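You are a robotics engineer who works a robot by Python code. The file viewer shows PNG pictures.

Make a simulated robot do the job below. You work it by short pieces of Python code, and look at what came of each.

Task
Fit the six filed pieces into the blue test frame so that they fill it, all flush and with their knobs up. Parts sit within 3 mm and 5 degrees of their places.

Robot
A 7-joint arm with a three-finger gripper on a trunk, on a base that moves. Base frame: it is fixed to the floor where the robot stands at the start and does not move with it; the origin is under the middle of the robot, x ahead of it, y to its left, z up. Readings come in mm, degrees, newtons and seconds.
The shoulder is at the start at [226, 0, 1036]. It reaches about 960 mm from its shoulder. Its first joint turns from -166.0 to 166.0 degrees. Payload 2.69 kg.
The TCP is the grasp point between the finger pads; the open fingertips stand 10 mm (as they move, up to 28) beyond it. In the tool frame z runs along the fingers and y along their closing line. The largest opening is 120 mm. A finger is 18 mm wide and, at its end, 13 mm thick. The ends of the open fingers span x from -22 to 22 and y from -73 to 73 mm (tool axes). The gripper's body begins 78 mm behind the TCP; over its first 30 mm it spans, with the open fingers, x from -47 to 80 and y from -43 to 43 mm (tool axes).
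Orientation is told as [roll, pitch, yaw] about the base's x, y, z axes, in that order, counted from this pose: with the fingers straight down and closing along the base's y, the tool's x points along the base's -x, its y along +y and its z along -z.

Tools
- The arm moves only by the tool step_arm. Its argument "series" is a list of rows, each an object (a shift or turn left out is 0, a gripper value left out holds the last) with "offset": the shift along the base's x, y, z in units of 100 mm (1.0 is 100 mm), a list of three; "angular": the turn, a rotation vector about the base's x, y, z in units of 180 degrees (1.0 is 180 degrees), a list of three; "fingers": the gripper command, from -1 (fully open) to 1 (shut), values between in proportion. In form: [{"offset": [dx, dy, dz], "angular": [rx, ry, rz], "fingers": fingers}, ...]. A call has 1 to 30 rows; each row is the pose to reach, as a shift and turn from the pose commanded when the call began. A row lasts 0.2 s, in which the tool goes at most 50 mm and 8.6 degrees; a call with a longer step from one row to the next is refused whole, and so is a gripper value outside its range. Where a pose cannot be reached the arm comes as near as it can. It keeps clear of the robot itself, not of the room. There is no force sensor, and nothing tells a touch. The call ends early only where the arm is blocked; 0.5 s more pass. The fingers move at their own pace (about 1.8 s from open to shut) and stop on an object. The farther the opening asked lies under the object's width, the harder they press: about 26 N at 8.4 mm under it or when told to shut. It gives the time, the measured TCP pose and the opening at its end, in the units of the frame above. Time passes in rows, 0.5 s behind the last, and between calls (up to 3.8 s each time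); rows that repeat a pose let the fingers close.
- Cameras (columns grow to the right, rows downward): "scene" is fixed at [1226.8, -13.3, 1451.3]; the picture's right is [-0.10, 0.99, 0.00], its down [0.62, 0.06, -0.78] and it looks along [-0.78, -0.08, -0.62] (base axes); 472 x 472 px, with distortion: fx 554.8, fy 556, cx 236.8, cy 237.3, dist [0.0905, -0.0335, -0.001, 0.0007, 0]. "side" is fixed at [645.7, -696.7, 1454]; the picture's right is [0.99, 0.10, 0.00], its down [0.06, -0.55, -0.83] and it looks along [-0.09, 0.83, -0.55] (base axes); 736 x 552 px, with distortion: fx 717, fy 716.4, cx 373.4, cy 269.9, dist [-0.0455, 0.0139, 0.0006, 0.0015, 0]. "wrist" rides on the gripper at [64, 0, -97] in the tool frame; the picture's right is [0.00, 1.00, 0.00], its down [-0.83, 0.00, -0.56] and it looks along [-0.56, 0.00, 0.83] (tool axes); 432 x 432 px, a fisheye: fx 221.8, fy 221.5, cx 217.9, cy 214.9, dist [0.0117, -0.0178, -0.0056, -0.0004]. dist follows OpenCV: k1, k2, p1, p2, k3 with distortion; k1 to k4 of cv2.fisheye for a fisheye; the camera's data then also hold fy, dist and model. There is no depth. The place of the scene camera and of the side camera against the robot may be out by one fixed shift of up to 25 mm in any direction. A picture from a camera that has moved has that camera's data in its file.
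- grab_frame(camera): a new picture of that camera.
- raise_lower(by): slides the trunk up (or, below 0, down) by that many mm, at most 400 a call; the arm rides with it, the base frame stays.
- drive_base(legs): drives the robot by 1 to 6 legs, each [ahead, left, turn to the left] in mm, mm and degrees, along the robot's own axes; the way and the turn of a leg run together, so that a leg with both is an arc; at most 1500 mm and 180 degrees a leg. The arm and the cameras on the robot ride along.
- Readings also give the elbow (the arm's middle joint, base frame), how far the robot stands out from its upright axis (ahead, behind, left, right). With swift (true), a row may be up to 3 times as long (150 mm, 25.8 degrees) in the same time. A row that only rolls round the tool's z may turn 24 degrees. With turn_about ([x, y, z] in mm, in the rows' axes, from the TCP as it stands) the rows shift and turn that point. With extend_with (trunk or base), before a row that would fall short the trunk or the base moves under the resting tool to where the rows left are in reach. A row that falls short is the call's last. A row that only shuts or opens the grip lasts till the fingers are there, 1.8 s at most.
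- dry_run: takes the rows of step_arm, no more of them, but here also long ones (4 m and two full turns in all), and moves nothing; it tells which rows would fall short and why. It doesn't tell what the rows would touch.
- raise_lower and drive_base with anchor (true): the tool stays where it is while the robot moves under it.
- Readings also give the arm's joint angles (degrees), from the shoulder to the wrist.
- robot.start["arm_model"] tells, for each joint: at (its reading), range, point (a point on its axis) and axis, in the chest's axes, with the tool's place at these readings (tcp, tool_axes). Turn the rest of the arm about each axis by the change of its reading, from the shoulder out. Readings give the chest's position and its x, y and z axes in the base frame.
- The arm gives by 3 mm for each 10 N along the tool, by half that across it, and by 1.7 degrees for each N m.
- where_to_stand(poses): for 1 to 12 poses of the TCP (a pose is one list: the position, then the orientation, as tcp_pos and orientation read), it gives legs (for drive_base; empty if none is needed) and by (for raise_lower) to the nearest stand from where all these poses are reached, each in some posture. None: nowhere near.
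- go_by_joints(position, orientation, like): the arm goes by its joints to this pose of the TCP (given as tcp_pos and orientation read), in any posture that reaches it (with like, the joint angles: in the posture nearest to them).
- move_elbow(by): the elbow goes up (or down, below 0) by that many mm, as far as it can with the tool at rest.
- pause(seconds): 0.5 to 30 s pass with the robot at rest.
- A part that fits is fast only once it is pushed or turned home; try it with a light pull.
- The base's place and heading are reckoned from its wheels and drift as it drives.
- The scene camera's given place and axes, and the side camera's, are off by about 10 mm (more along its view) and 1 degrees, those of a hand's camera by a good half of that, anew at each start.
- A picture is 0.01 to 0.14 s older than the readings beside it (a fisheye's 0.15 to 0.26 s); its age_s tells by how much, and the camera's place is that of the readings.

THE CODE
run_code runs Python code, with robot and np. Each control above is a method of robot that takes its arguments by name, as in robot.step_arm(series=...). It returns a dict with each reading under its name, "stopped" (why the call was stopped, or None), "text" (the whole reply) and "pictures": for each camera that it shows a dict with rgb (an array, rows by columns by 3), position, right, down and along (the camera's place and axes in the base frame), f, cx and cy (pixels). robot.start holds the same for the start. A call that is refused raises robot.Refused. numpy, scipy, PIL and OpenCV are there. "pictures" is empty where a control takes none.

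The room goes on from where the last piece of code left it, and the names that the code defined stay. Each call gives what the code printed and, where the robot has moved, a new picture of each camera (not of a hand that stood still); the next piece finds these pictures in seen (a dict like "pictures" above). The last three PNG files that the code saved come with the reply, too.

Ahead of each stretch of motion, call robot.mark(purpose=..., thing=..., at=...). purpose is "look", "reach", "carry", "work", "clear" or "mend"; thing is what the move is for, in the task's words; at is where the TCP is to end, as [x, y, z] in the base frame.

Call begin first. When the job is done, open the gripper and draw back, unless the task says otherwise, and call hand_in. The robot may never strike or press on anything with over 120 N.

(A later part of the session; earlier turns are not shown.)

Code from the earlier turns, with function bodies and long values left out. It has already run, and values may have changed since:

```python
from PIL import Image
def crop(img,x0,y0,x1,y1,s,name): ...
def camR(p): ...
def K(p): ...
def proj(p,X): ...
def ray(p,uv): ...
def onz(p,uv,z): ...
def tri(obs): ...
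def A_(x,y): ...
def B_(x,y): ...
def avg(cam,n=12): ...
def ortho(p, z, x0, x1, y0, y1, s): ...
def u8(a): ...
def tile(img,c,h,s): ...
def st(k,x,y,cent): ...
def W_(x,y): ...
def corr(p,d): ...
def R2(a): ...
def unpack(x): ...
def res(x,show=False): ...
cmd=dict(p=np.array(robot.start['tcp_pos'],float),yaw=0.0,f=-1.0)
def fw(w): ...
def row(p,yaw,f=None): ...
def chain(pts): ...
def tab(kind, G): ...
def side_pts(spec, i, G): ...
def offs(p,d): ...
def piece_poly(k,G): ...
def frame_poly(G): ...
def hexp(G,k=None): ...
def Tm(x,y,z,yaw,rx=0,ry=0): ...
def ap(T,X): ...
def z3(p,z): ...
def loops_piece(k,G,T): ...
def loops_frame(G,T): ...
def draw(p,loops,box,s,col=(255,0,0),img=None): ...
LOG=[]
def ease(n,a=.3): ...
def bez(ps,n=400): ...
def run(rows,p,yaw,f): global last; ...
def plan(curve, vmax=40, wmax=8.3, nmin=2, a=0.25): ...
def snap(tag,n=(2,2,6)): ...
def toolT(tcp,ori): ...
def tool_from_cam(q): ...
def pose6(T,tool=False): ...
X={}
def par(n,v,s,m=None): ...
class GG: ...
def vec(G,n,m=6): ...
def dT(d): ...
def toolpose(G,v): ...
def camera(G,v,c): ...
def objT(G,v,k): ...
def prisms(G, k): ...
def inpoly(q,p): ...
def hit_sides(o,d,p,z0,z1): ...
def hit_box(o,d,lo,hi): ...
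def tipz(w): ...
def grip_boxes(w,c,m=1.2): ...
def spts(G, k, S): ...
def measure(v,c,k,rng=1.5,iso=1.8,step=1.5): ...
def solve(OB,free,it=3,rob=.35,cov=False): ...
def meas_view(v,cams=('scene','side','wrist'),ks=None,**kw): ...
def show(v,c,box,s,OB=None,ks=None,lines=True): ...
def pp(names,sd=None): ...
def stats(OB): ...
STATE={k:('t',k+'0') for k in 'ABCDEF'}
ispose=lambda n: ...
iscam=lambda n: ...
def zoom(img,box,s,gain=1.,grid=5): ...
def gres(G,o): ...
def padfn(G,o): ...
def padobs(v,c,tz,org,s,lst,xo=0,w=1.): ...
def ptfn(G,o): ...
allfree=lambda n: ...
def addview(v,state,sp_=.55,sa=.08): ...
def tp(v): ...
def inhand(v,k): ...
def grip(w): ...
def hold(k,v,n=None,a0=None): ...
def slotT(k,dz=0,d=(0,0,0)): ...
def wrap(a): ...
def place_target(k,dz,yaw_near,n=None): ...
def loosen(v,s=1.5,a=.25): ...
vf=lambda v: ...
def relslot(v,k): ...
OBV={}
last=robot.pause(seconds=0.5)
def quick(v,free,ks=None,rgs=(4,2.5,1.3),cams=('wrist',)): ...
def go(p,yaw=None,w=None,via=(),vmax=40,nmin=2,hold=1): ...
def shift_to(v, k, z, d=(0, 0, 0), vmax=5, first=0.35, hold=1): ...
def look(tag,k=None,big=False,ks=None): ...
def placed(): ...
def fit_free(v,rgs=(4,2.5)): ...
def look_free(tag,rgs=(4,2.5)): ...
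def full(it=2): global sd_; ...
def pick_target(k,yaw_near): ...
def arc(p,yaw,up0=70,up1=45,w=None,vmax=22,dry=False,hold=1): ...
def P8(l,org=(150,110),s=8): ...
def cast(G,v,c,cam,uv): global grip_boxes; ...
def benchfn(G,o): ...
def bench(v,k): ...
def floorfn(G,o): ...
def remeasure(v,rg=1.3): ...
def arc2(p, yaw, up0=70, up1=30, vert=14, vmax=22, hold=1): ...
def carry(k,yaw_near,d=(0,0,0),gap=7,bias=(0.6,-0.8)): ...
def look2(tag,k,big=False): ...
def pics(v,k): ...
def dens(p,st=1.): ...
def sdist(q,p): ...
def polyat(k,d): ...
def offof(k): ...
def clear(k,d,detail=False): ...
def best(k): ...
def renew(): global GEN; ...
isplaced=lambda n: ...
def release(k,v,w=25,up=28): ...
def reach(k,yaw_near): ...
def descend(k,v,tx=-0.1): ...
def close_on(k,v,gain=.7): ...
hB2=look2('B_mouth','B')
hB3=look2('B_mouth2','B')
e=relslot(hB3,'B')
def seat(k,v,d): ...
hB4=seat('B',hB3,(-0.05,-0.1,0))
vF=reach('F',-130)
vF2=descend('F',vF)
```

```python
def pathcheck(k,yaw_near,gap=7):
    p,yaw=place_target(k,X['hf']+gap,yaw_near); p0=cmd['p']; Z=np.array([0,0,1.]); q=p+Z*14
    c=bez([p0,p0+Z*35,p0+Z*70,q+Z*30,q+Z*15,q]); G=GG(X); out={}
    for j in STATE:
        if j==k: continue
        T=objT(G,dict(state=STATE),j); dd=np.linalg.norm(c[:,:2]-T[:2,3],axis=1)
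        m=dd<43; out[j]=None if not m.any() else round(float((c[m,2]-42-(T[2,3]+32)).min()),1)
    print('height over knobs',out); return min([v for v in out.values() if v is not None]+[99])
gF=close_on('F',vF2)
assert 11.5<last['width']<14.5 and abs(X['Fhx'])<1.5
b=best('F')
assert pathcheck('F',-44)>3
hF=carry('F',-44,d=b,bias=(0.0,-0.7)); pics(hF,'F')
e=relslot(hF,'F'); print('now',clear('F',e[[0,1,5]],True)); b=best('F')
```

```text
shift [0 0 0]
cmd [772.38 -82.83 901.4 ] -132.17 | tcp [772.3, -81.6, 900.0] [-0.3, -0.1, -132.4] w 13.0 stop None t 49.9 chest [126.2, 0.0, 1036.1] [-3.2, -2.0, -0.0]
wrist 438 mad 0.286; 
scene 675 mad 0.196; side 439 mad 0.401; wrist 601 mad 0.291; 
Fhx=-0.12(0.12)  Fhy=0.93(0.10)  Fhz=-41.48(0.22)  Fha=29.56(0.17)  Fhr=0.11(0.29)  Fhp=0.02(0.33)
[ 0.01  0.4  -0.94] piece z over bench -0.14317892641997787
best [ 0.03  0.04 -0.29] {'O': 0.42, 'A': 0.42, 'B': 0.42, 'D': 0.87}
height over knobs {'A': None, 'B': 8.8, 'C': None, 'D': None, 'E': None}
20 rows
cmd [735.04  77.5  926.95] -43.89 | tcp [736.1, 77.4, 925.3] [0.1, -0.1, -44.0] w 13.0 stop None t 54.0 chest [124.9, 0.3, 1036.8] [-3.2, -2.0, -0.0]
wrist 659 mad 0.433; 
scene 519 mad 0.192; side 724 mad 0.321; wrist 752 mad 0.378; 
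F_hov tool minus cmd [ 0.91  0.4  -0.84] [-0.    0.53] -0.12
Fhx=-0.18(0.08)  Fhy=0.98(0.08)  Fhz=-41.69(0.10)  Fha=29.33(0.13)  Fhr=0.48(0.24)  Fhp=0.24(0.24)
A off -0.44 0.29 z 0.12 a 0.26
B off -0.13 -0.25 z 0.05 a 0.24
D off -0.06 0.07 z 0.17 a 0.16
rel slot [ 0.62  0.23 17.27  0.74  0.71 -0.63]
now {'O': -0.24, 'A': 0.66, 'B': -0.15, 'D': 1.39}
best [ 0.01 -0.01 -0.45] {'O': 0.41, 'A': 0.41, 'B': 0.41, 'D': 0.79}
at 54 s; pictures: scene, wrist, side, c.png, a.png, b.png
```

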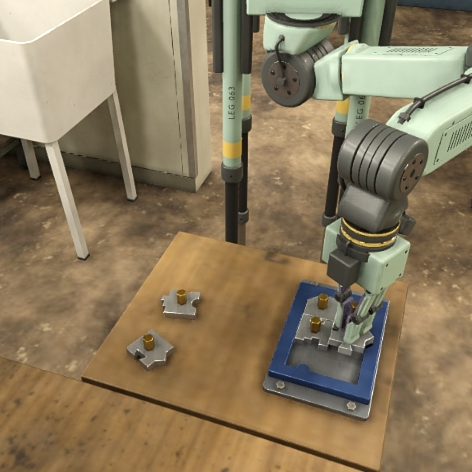

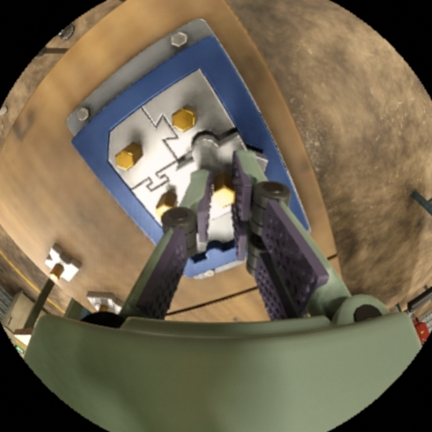

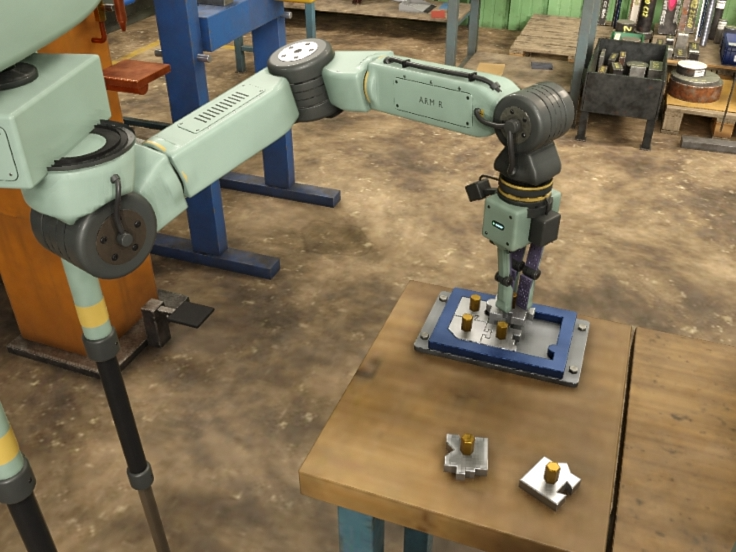

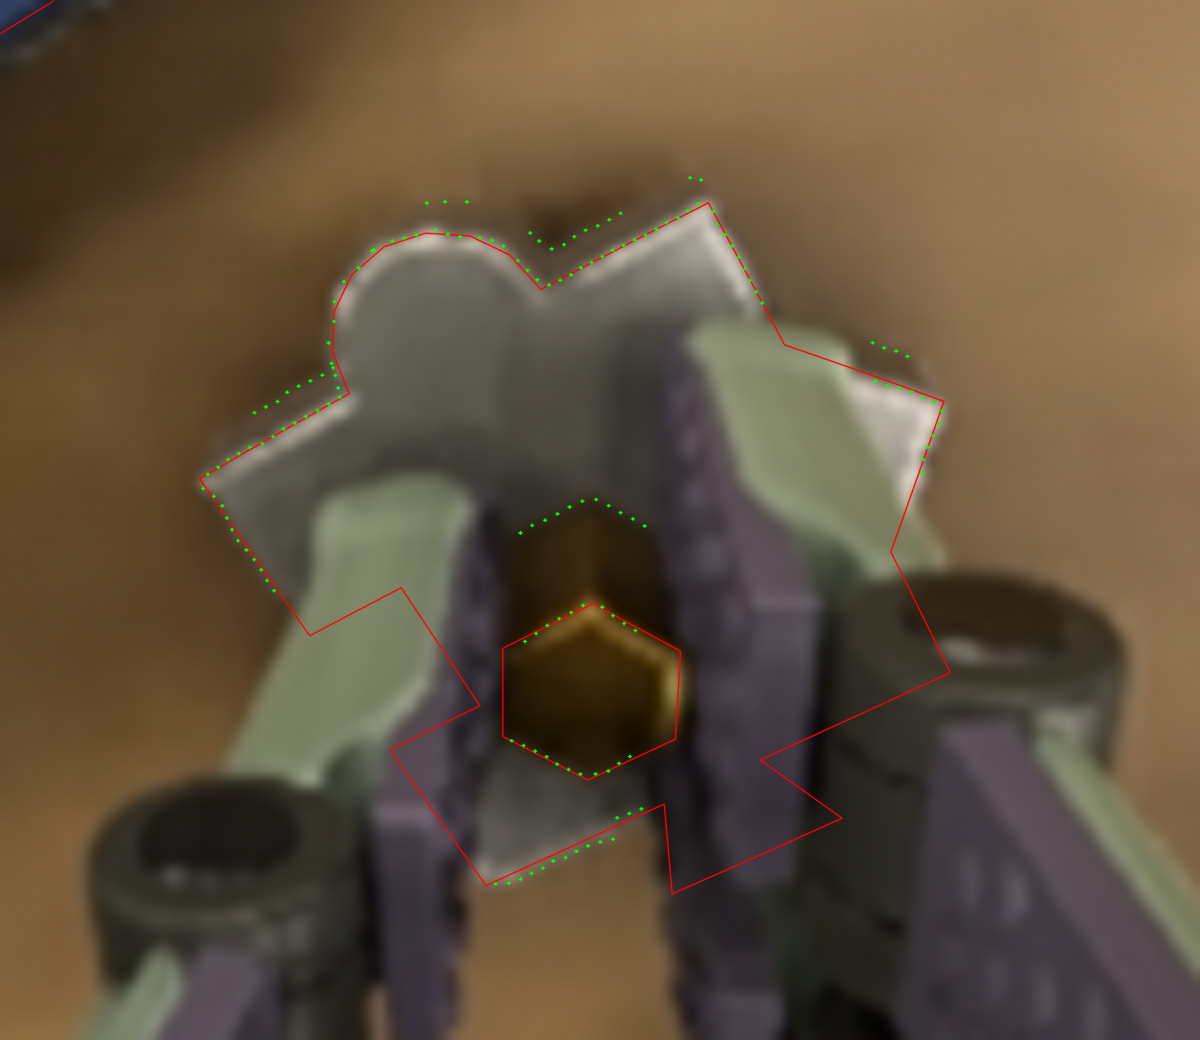

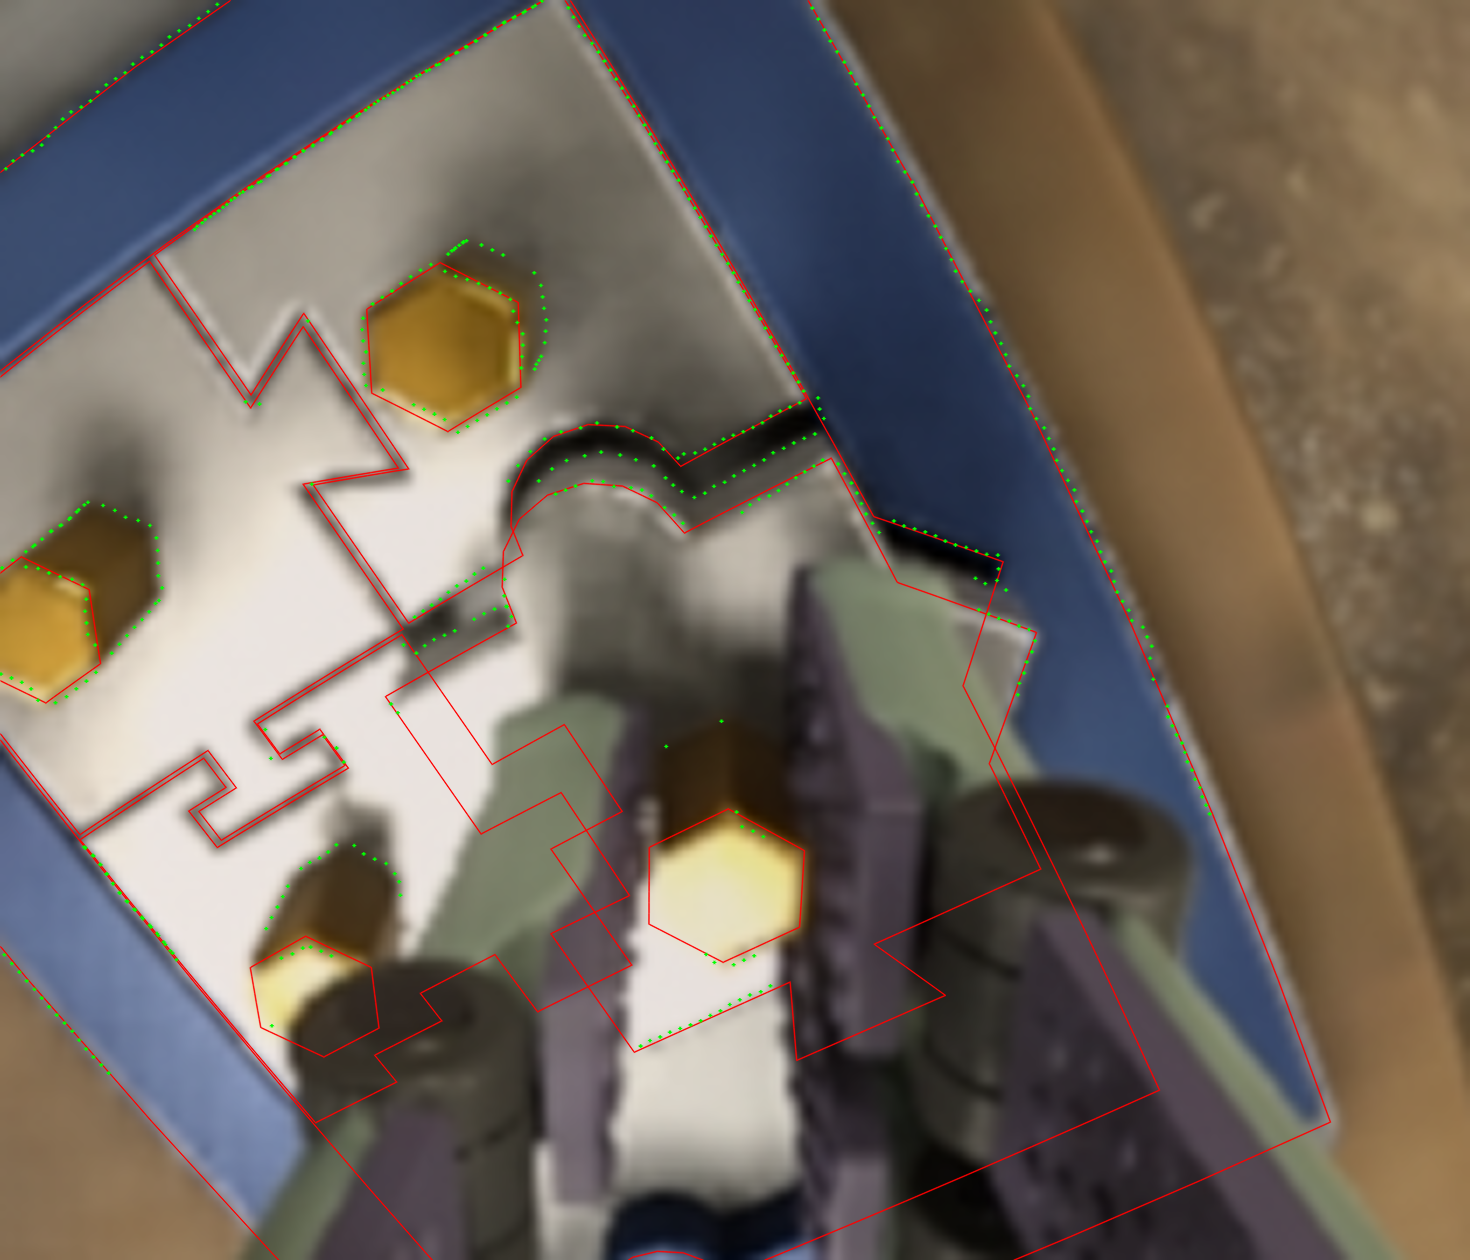

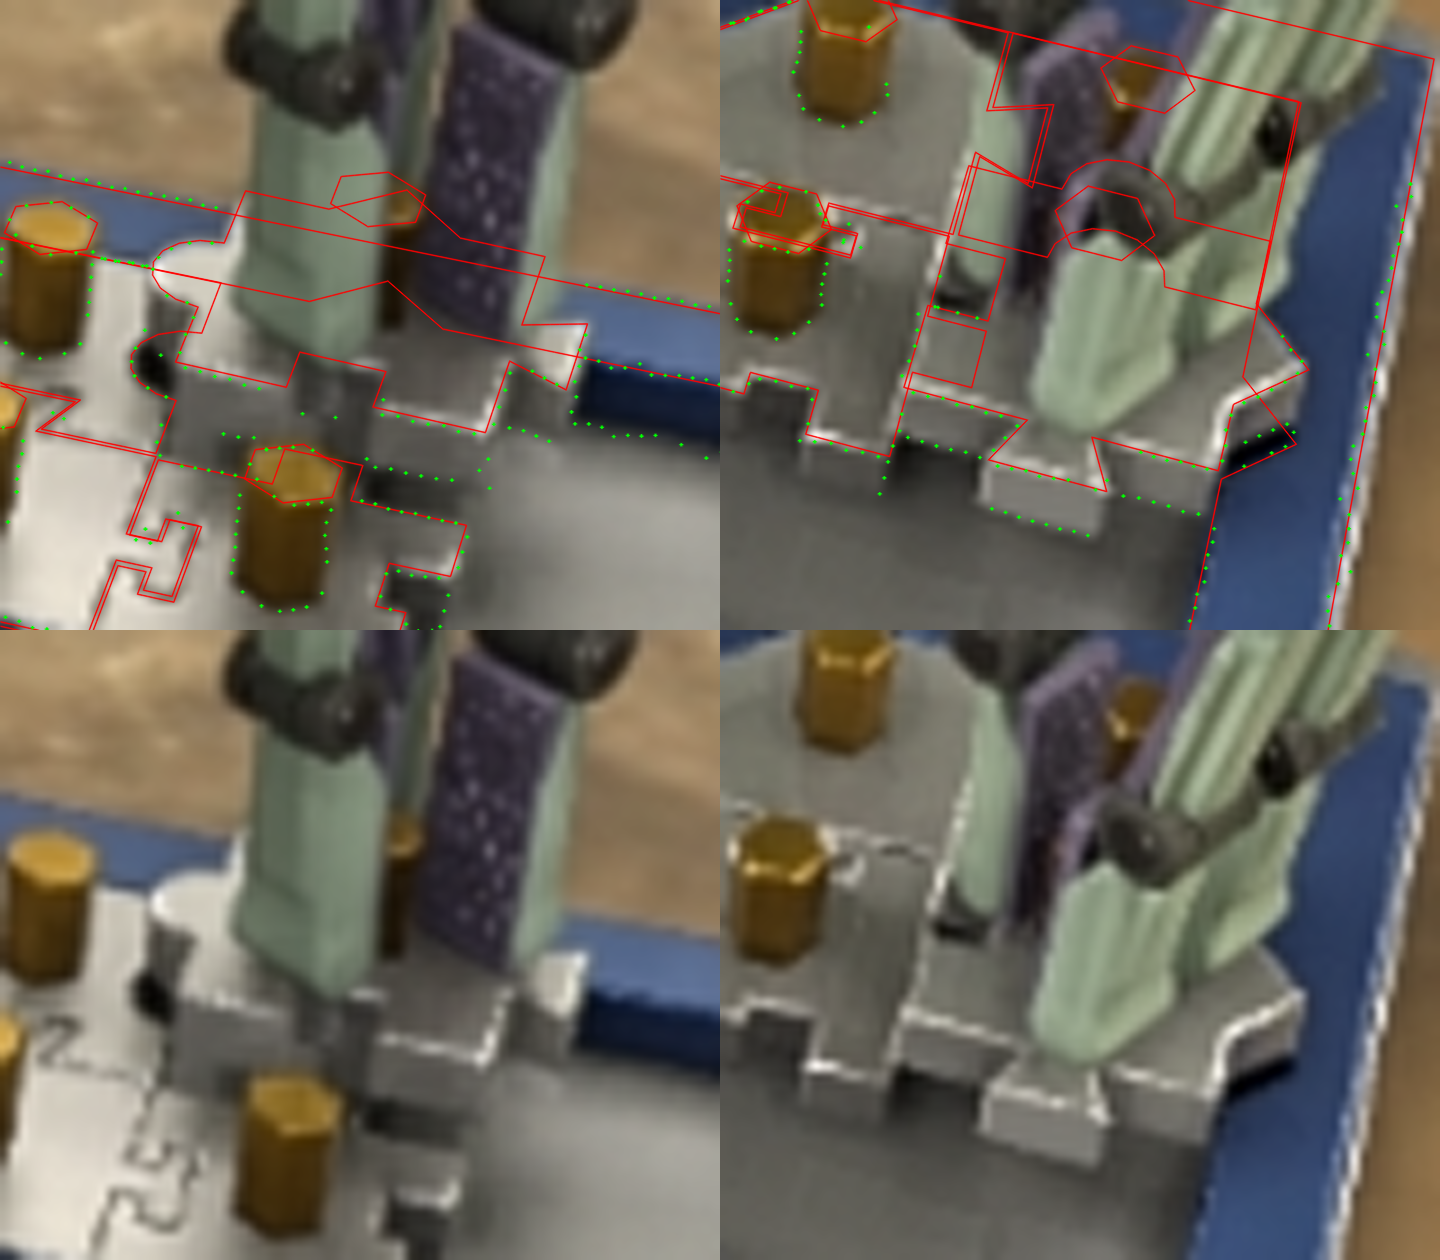

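```python
shift_to(hF,'F',9.0,(0.05,0.0,-0.25),vmax=2.)
renew(); hF2=look2('F_mouth','F'); pics(hF2,'F')
e=relslot(hF2,'F'); print('now',clear('F',e[[0,1,5]],True))
```

```text
cmd [734.43  77.41 918.68] -43.51 | tcp [733.7, 77.4, 919.5] [0.1, -0.1, -43.5] w 13.0 stop None t 55.7 chest [125.5, 0.2, 1035.0] [-3.2, -2.0, -0.0]
wrist 608 mad 0.482; 
scene 502 mad 0.201; side 716 mad 0.338; wrist 670 mad 0.387; 
F_mouth tool minus cmd [-0.83  0.1   0.36] [0.06 0.14] 0.16
Fhx=-0.30(0.07)  Fhy=1.02(0.07)  Fhz=-41.61(0.08)  Fha=29.25(0.11)  Fhr=0.49(0.21)  Fhp=0.47(0.21)
A off -0.49 -0.08 z 0.11 a 0.57
B off -0.18 -0.48 z -0.01 a 0.22
D off -0.14 -0.07 z 0.09 a 0.17
rel slot [-1.38 -0.72 10.29  0.61  0.56 -0.05]
now {'O': 0.18, 'A': -0.68, 'B': -0.57, 'D': -0.14}
at 56 s; pictures: scene, wrist, side, a.png, b.png
```

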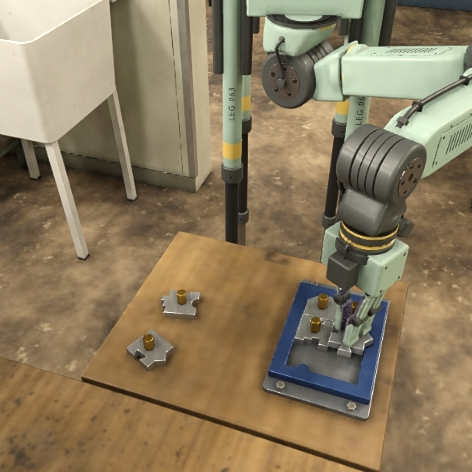

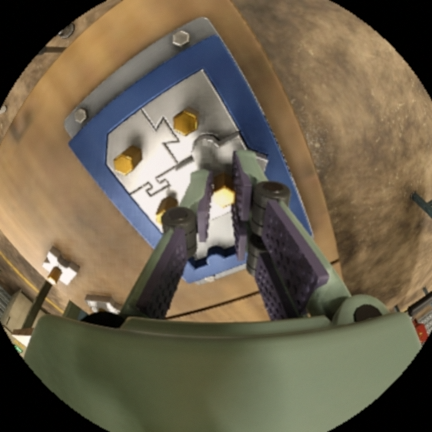

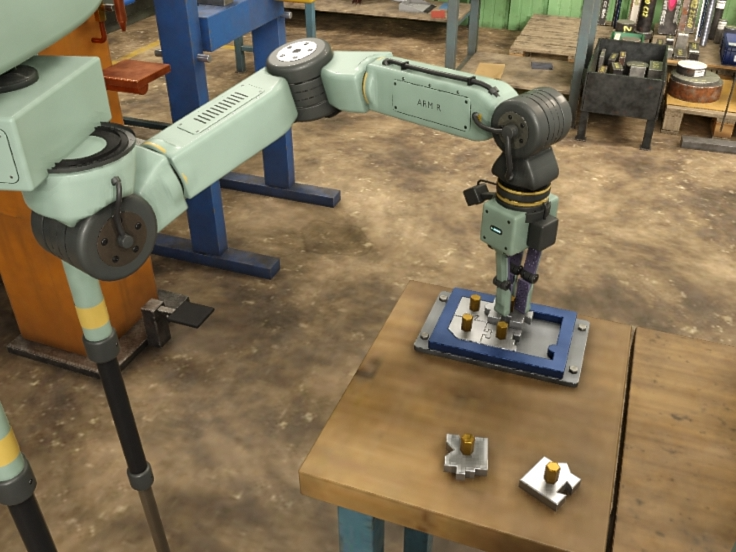

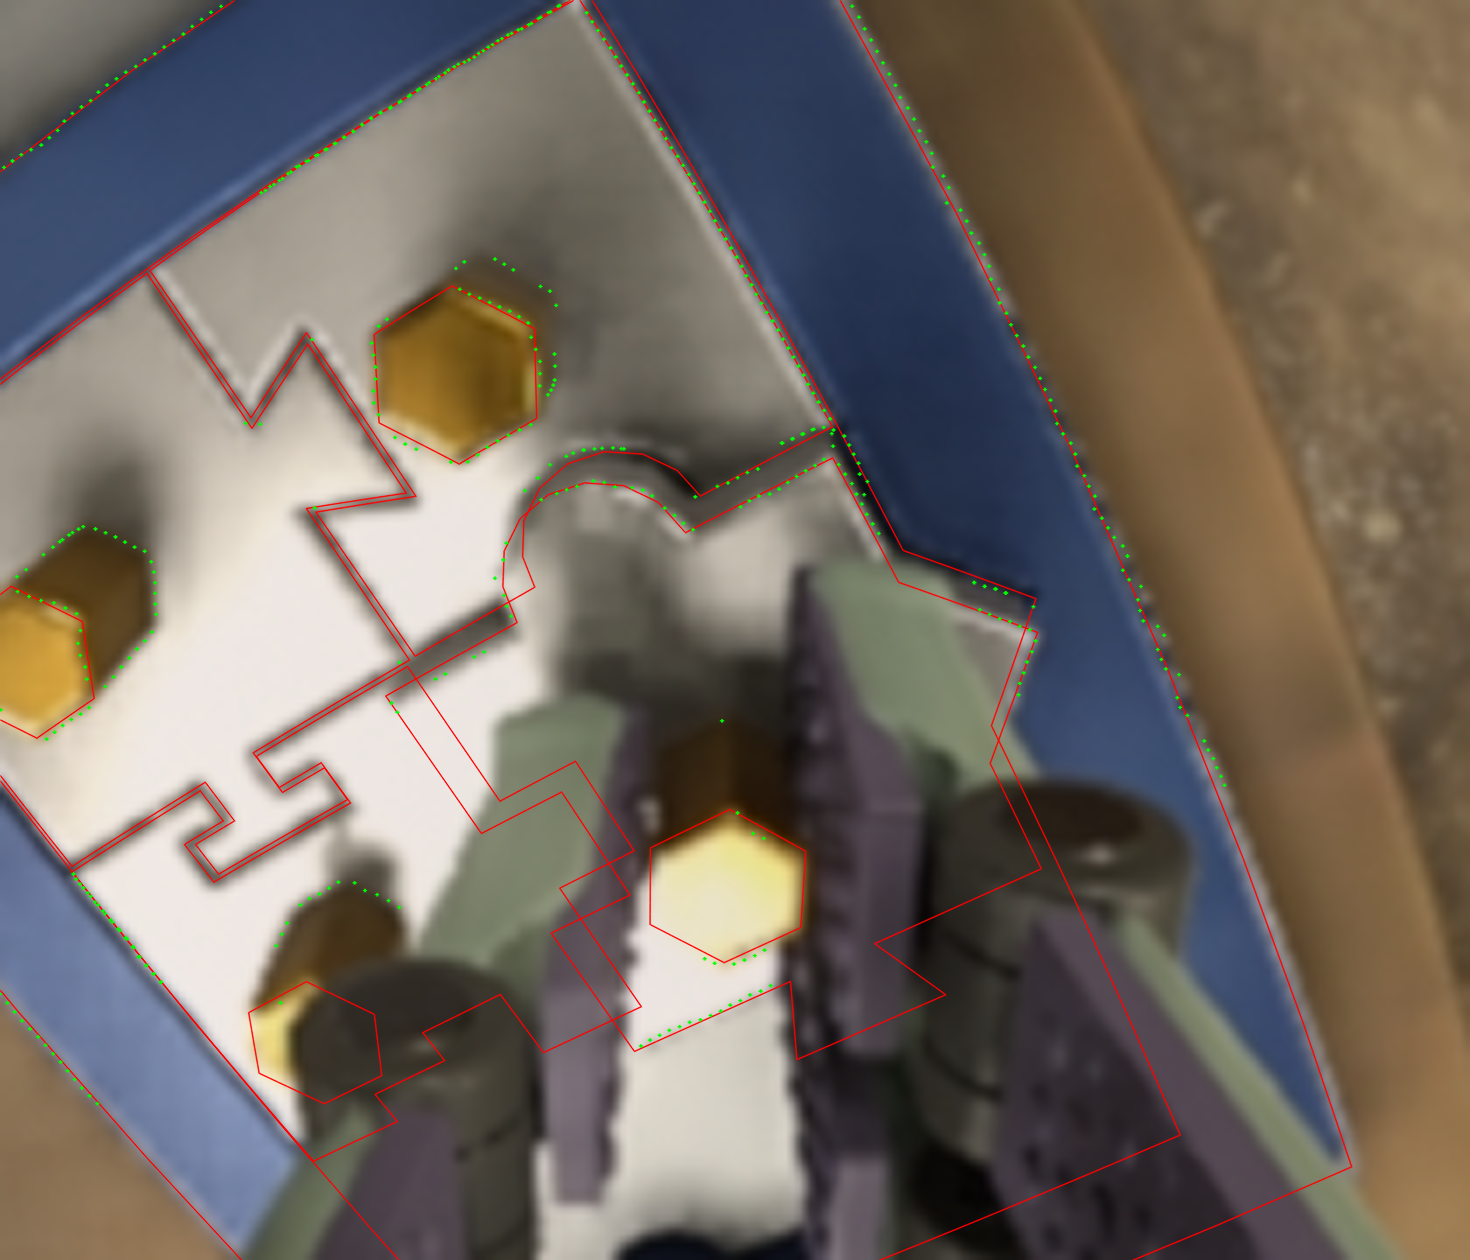

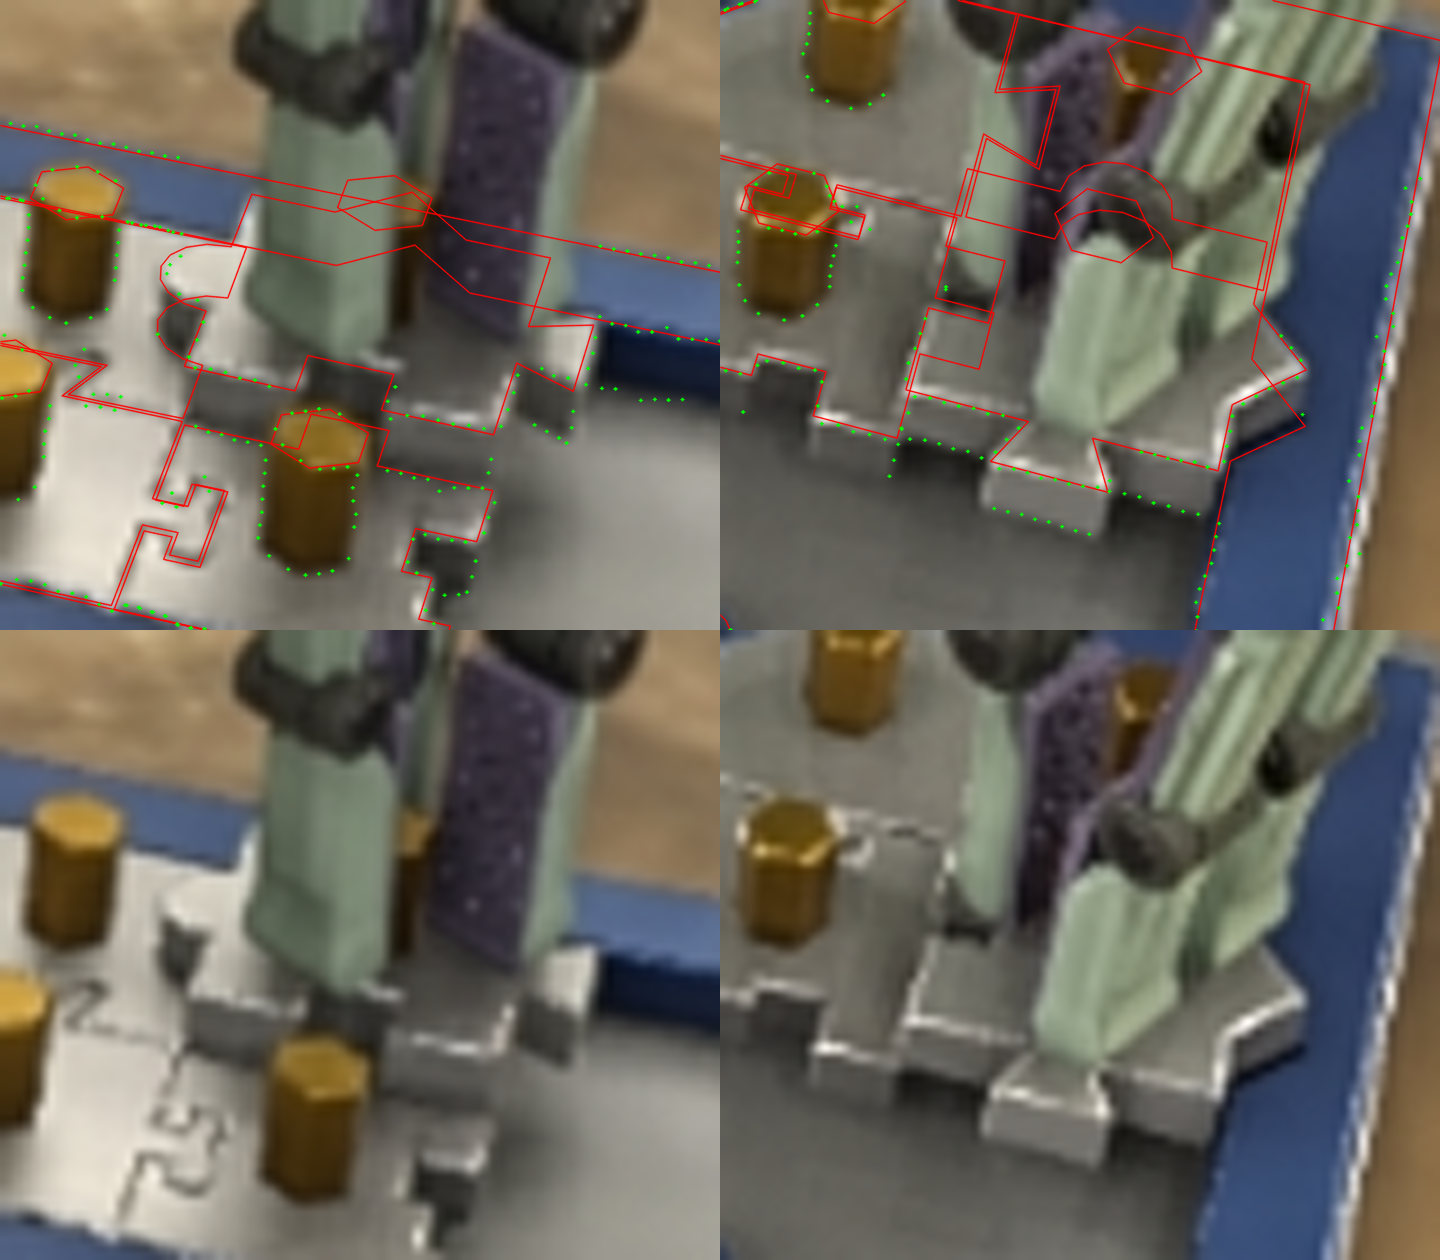

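```python
b=best('F')
shift_to(hF2,'F',8.5,(-0.1,-0.2,0.0),vmax=.7)
renew(); hF3=look2('F_mouth2','F'); pics(hF3,'F')
e=relslot(hF3,'F'); print('now',clear('F',e[[0,1,5]],True))
for l in LOG[-3:]: print(l[3]['joint angles'])
```

```text
best [-0.18 -0.07 -0.33] {'O': 0.52, 'A': 0.52, 'B': 0.52, 'D': 0.78}
cmd [735.8   77.61 916.9 ] -43.46 | tcp [735.9, 78.6, 915.7] [0.0, -0.1, -43.5] w 13.0 stop None t 57.0 chest [125.6, 0.2, 1034.9] [-3.2, -2.0, -0.0]
wrist 637 mad 0.448; 
scene 497 mad 0.192; side 713 mad 0.345; wrist 746 mad 0.366; 
F_mouth2 tool minus cmd [-0.64  0.77 -0.67] [-0.15  0.41] -0.07
Fhx=-0.35(0.06)  Fhy=1.05(0.06)  Fhz=-41.68(0.07)  Fha=29.20(0.09)  Fhr=0.64(0.19)  Fhp=0.57(0.18)
A off -0.47 0.29 z 0.02 a 0.44
B off -0.13 -0.38 z 0.00 a -0.07
D off -0.20 0.04 z 0.10 a 0.08
rel slot [-0.35  0.51  7.39  0.7   1.   -0.28]
now {'O': -0.04, 'A': 0.4, 'B': 0.21, 'D': 1.16}
[-58.7, 103.6, 83.8, 97.0, -104.2, -94.2, 4.4]
[-59.0, 104.2, 84.7, 97.6, -104.7, -93.1, 3.9]
[-58.9, 103.8, 84.9, 97.4, -104.4, -93.0, 4.1]
at 57 s; pictures: scene, wrist, side, a.png, b.png
```

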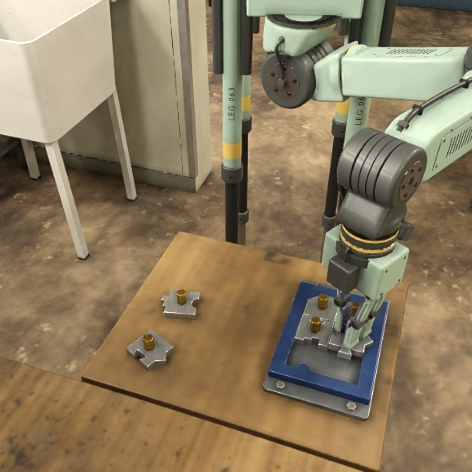

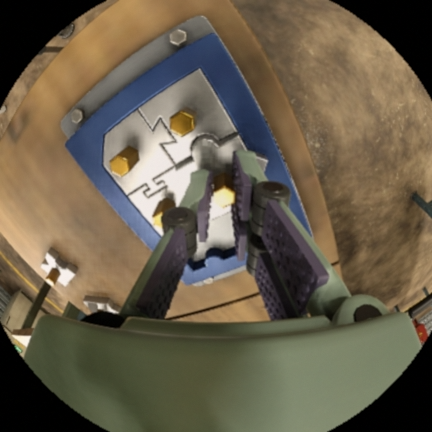

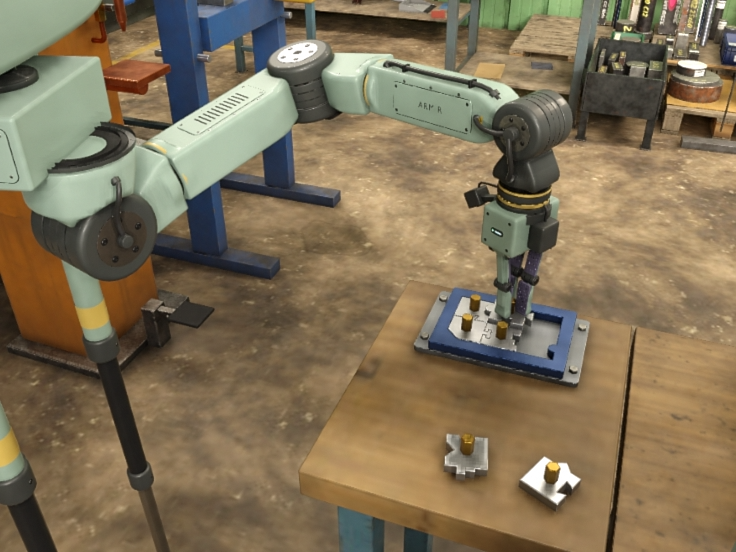

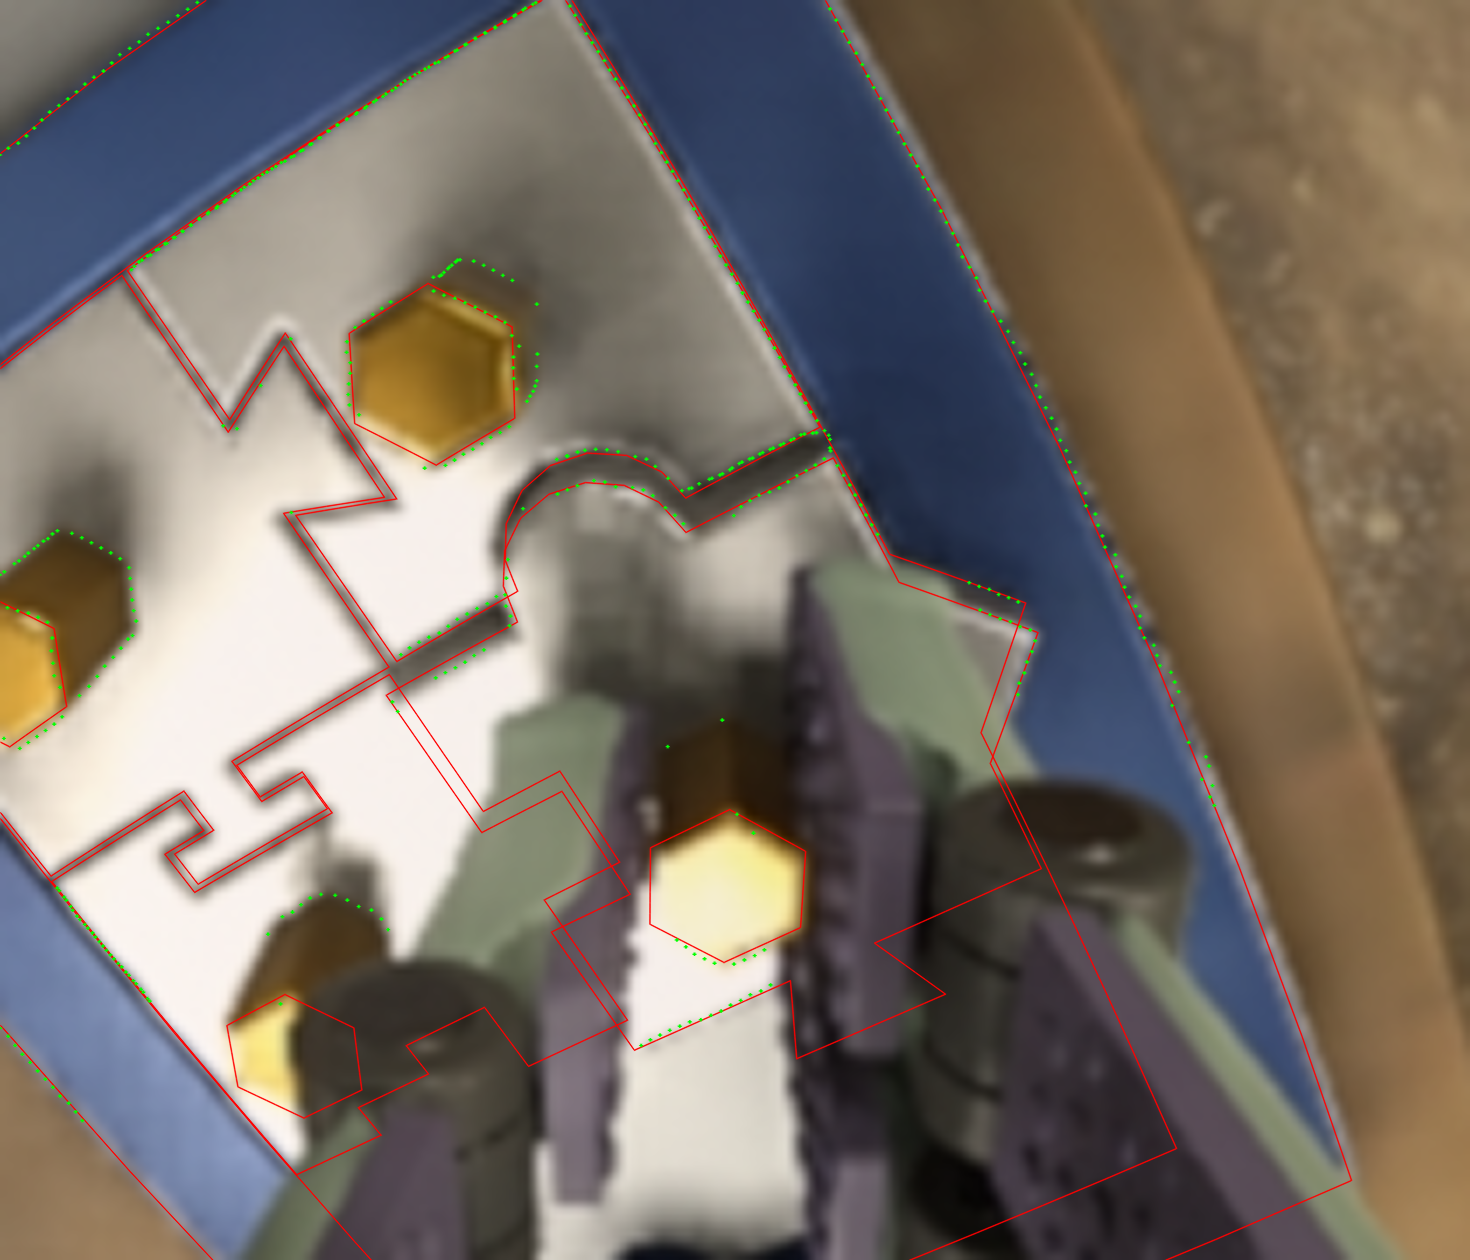

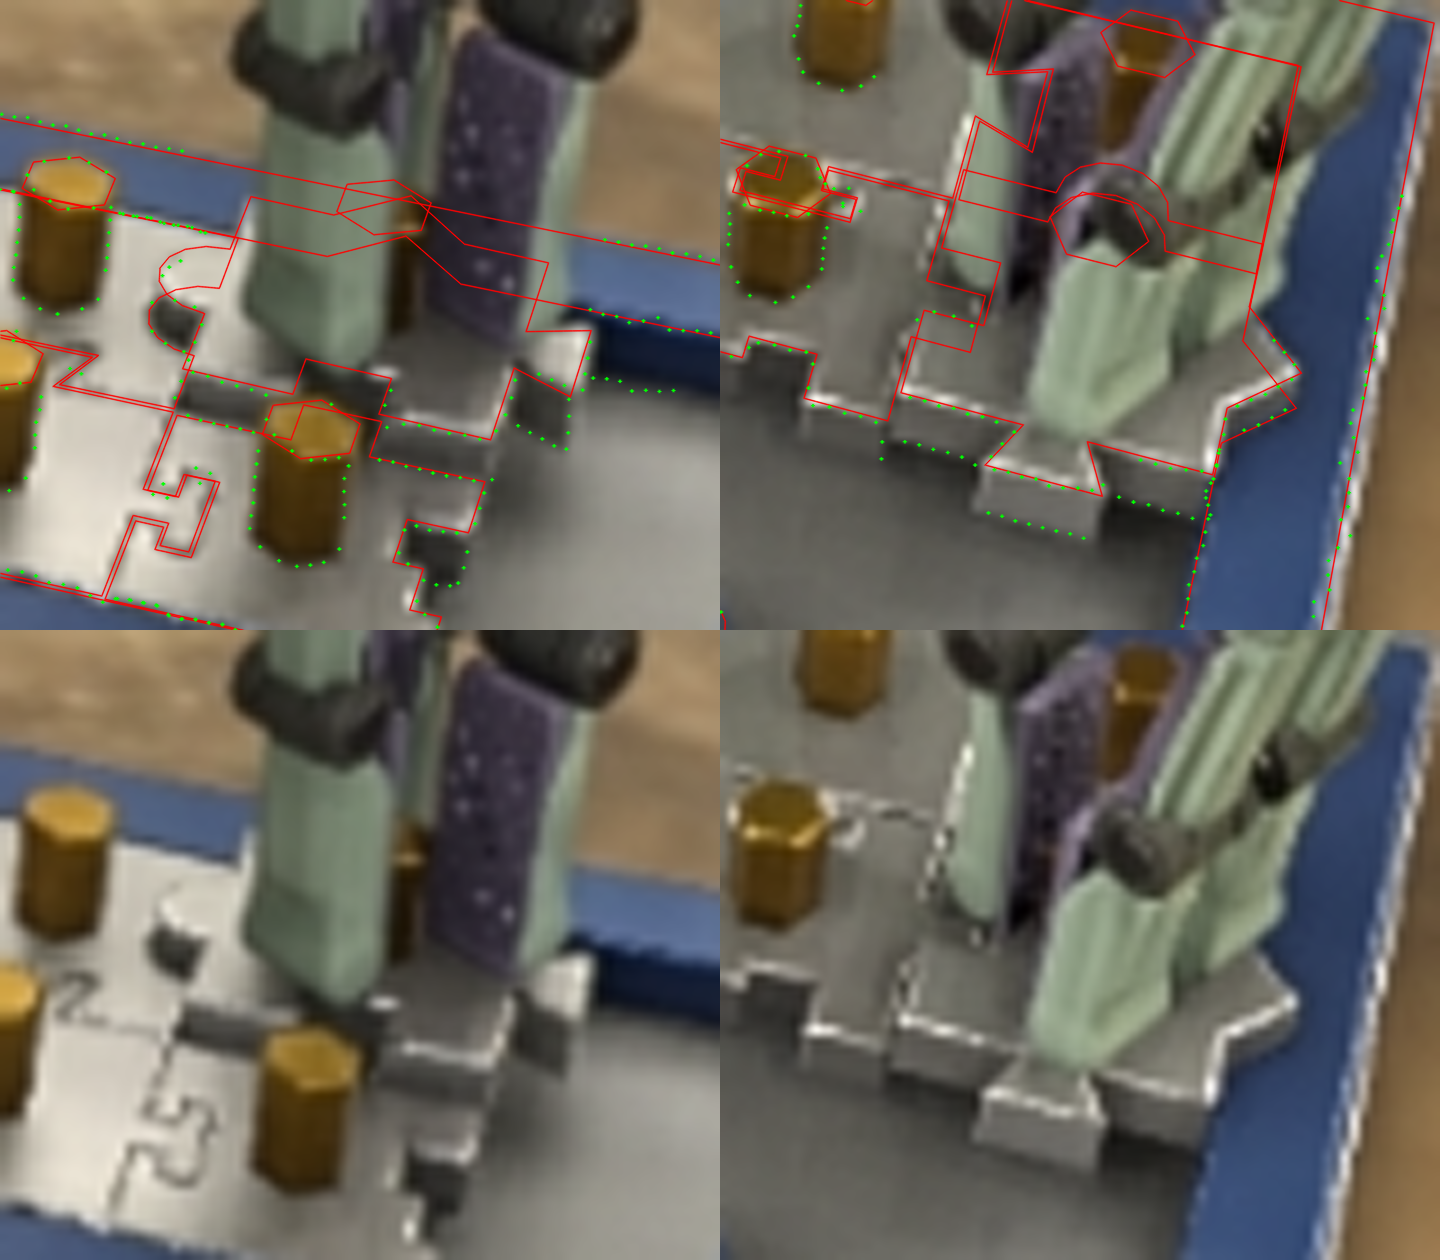

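```python
hF4=seat('F',hF3,(-0.1,0.15,0))
if relslot(hF4,'F')[2]<1.0:
    release('F',hF4); v=look_free('F_rel')
    Image.fromarray(show(v,'wrist',(60,10,340,290),5,OBV['F_rel'])).save('a.png')
else: pics(hF4,'F')
```

```text
cmd [735.95  77.19 907.63] -43.18 | tcp [735.7, 77.0, 908.1] [0.1, -0.1, -43.0] w 13.0 stop None t 58.3 chest [125.3, 0.2, 1035.1] [-3.2, -2.0, -0.0]
wrist 664 mad 0.425; 
scene 457 mad 0.200; side 677 mad 0.343; wrist 713 mad 0.290; 
F_set tool minus cmd [-0.91  0.02  0.65] [0.14 0.06] 0.4
Fhx=-0.40(0.06)  Fhy=1.04(0.06)  Fhz=-41.67(0.07)  Fha=29.11(0.08)  Fhr=0.64(0.18)  Fhp=0.70(0.17)
A off -0.46 -0.20 z 0.07 a 0.47
B off 0.28 -0.54 z -0.02 a -0.00
D off -0.07 -0.16 z 0.13 a 0.43
rel slot [ 0.07 -0.57 -0.53  0.78  0.68  0.38]
cmd [735.95  77.19 935.63] -43.18 | tcp [736.6, 76.4, 934.9] [0.1, -0.1, -43.0] w 25.2 stop None t 60.1 chest [124.9, -1.1, 1035.1] [-3.2, -2.0, -0.0]
wrist 658 mad 0.429; 
scene 529 mad 0.202; side 719 mad 0.351; wrist 685 mad 0.363; 
F_rel tool [736.14  76.44 934.43   0.3    0.08 -42.79] minus cmd [ 0.18 -0.75 -1.2 ]
A off -0.48 -0.36 z 0.06 a 0.19
B off 0.32 -0.56 z 0.00 a 0.04
D off -0.03 -0.10 z 0.10 a 0.93
F off 0.57 -0.81 z 0.01 a 0.43
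at 60 s; pictures: scene, wrist, side, a.png
```

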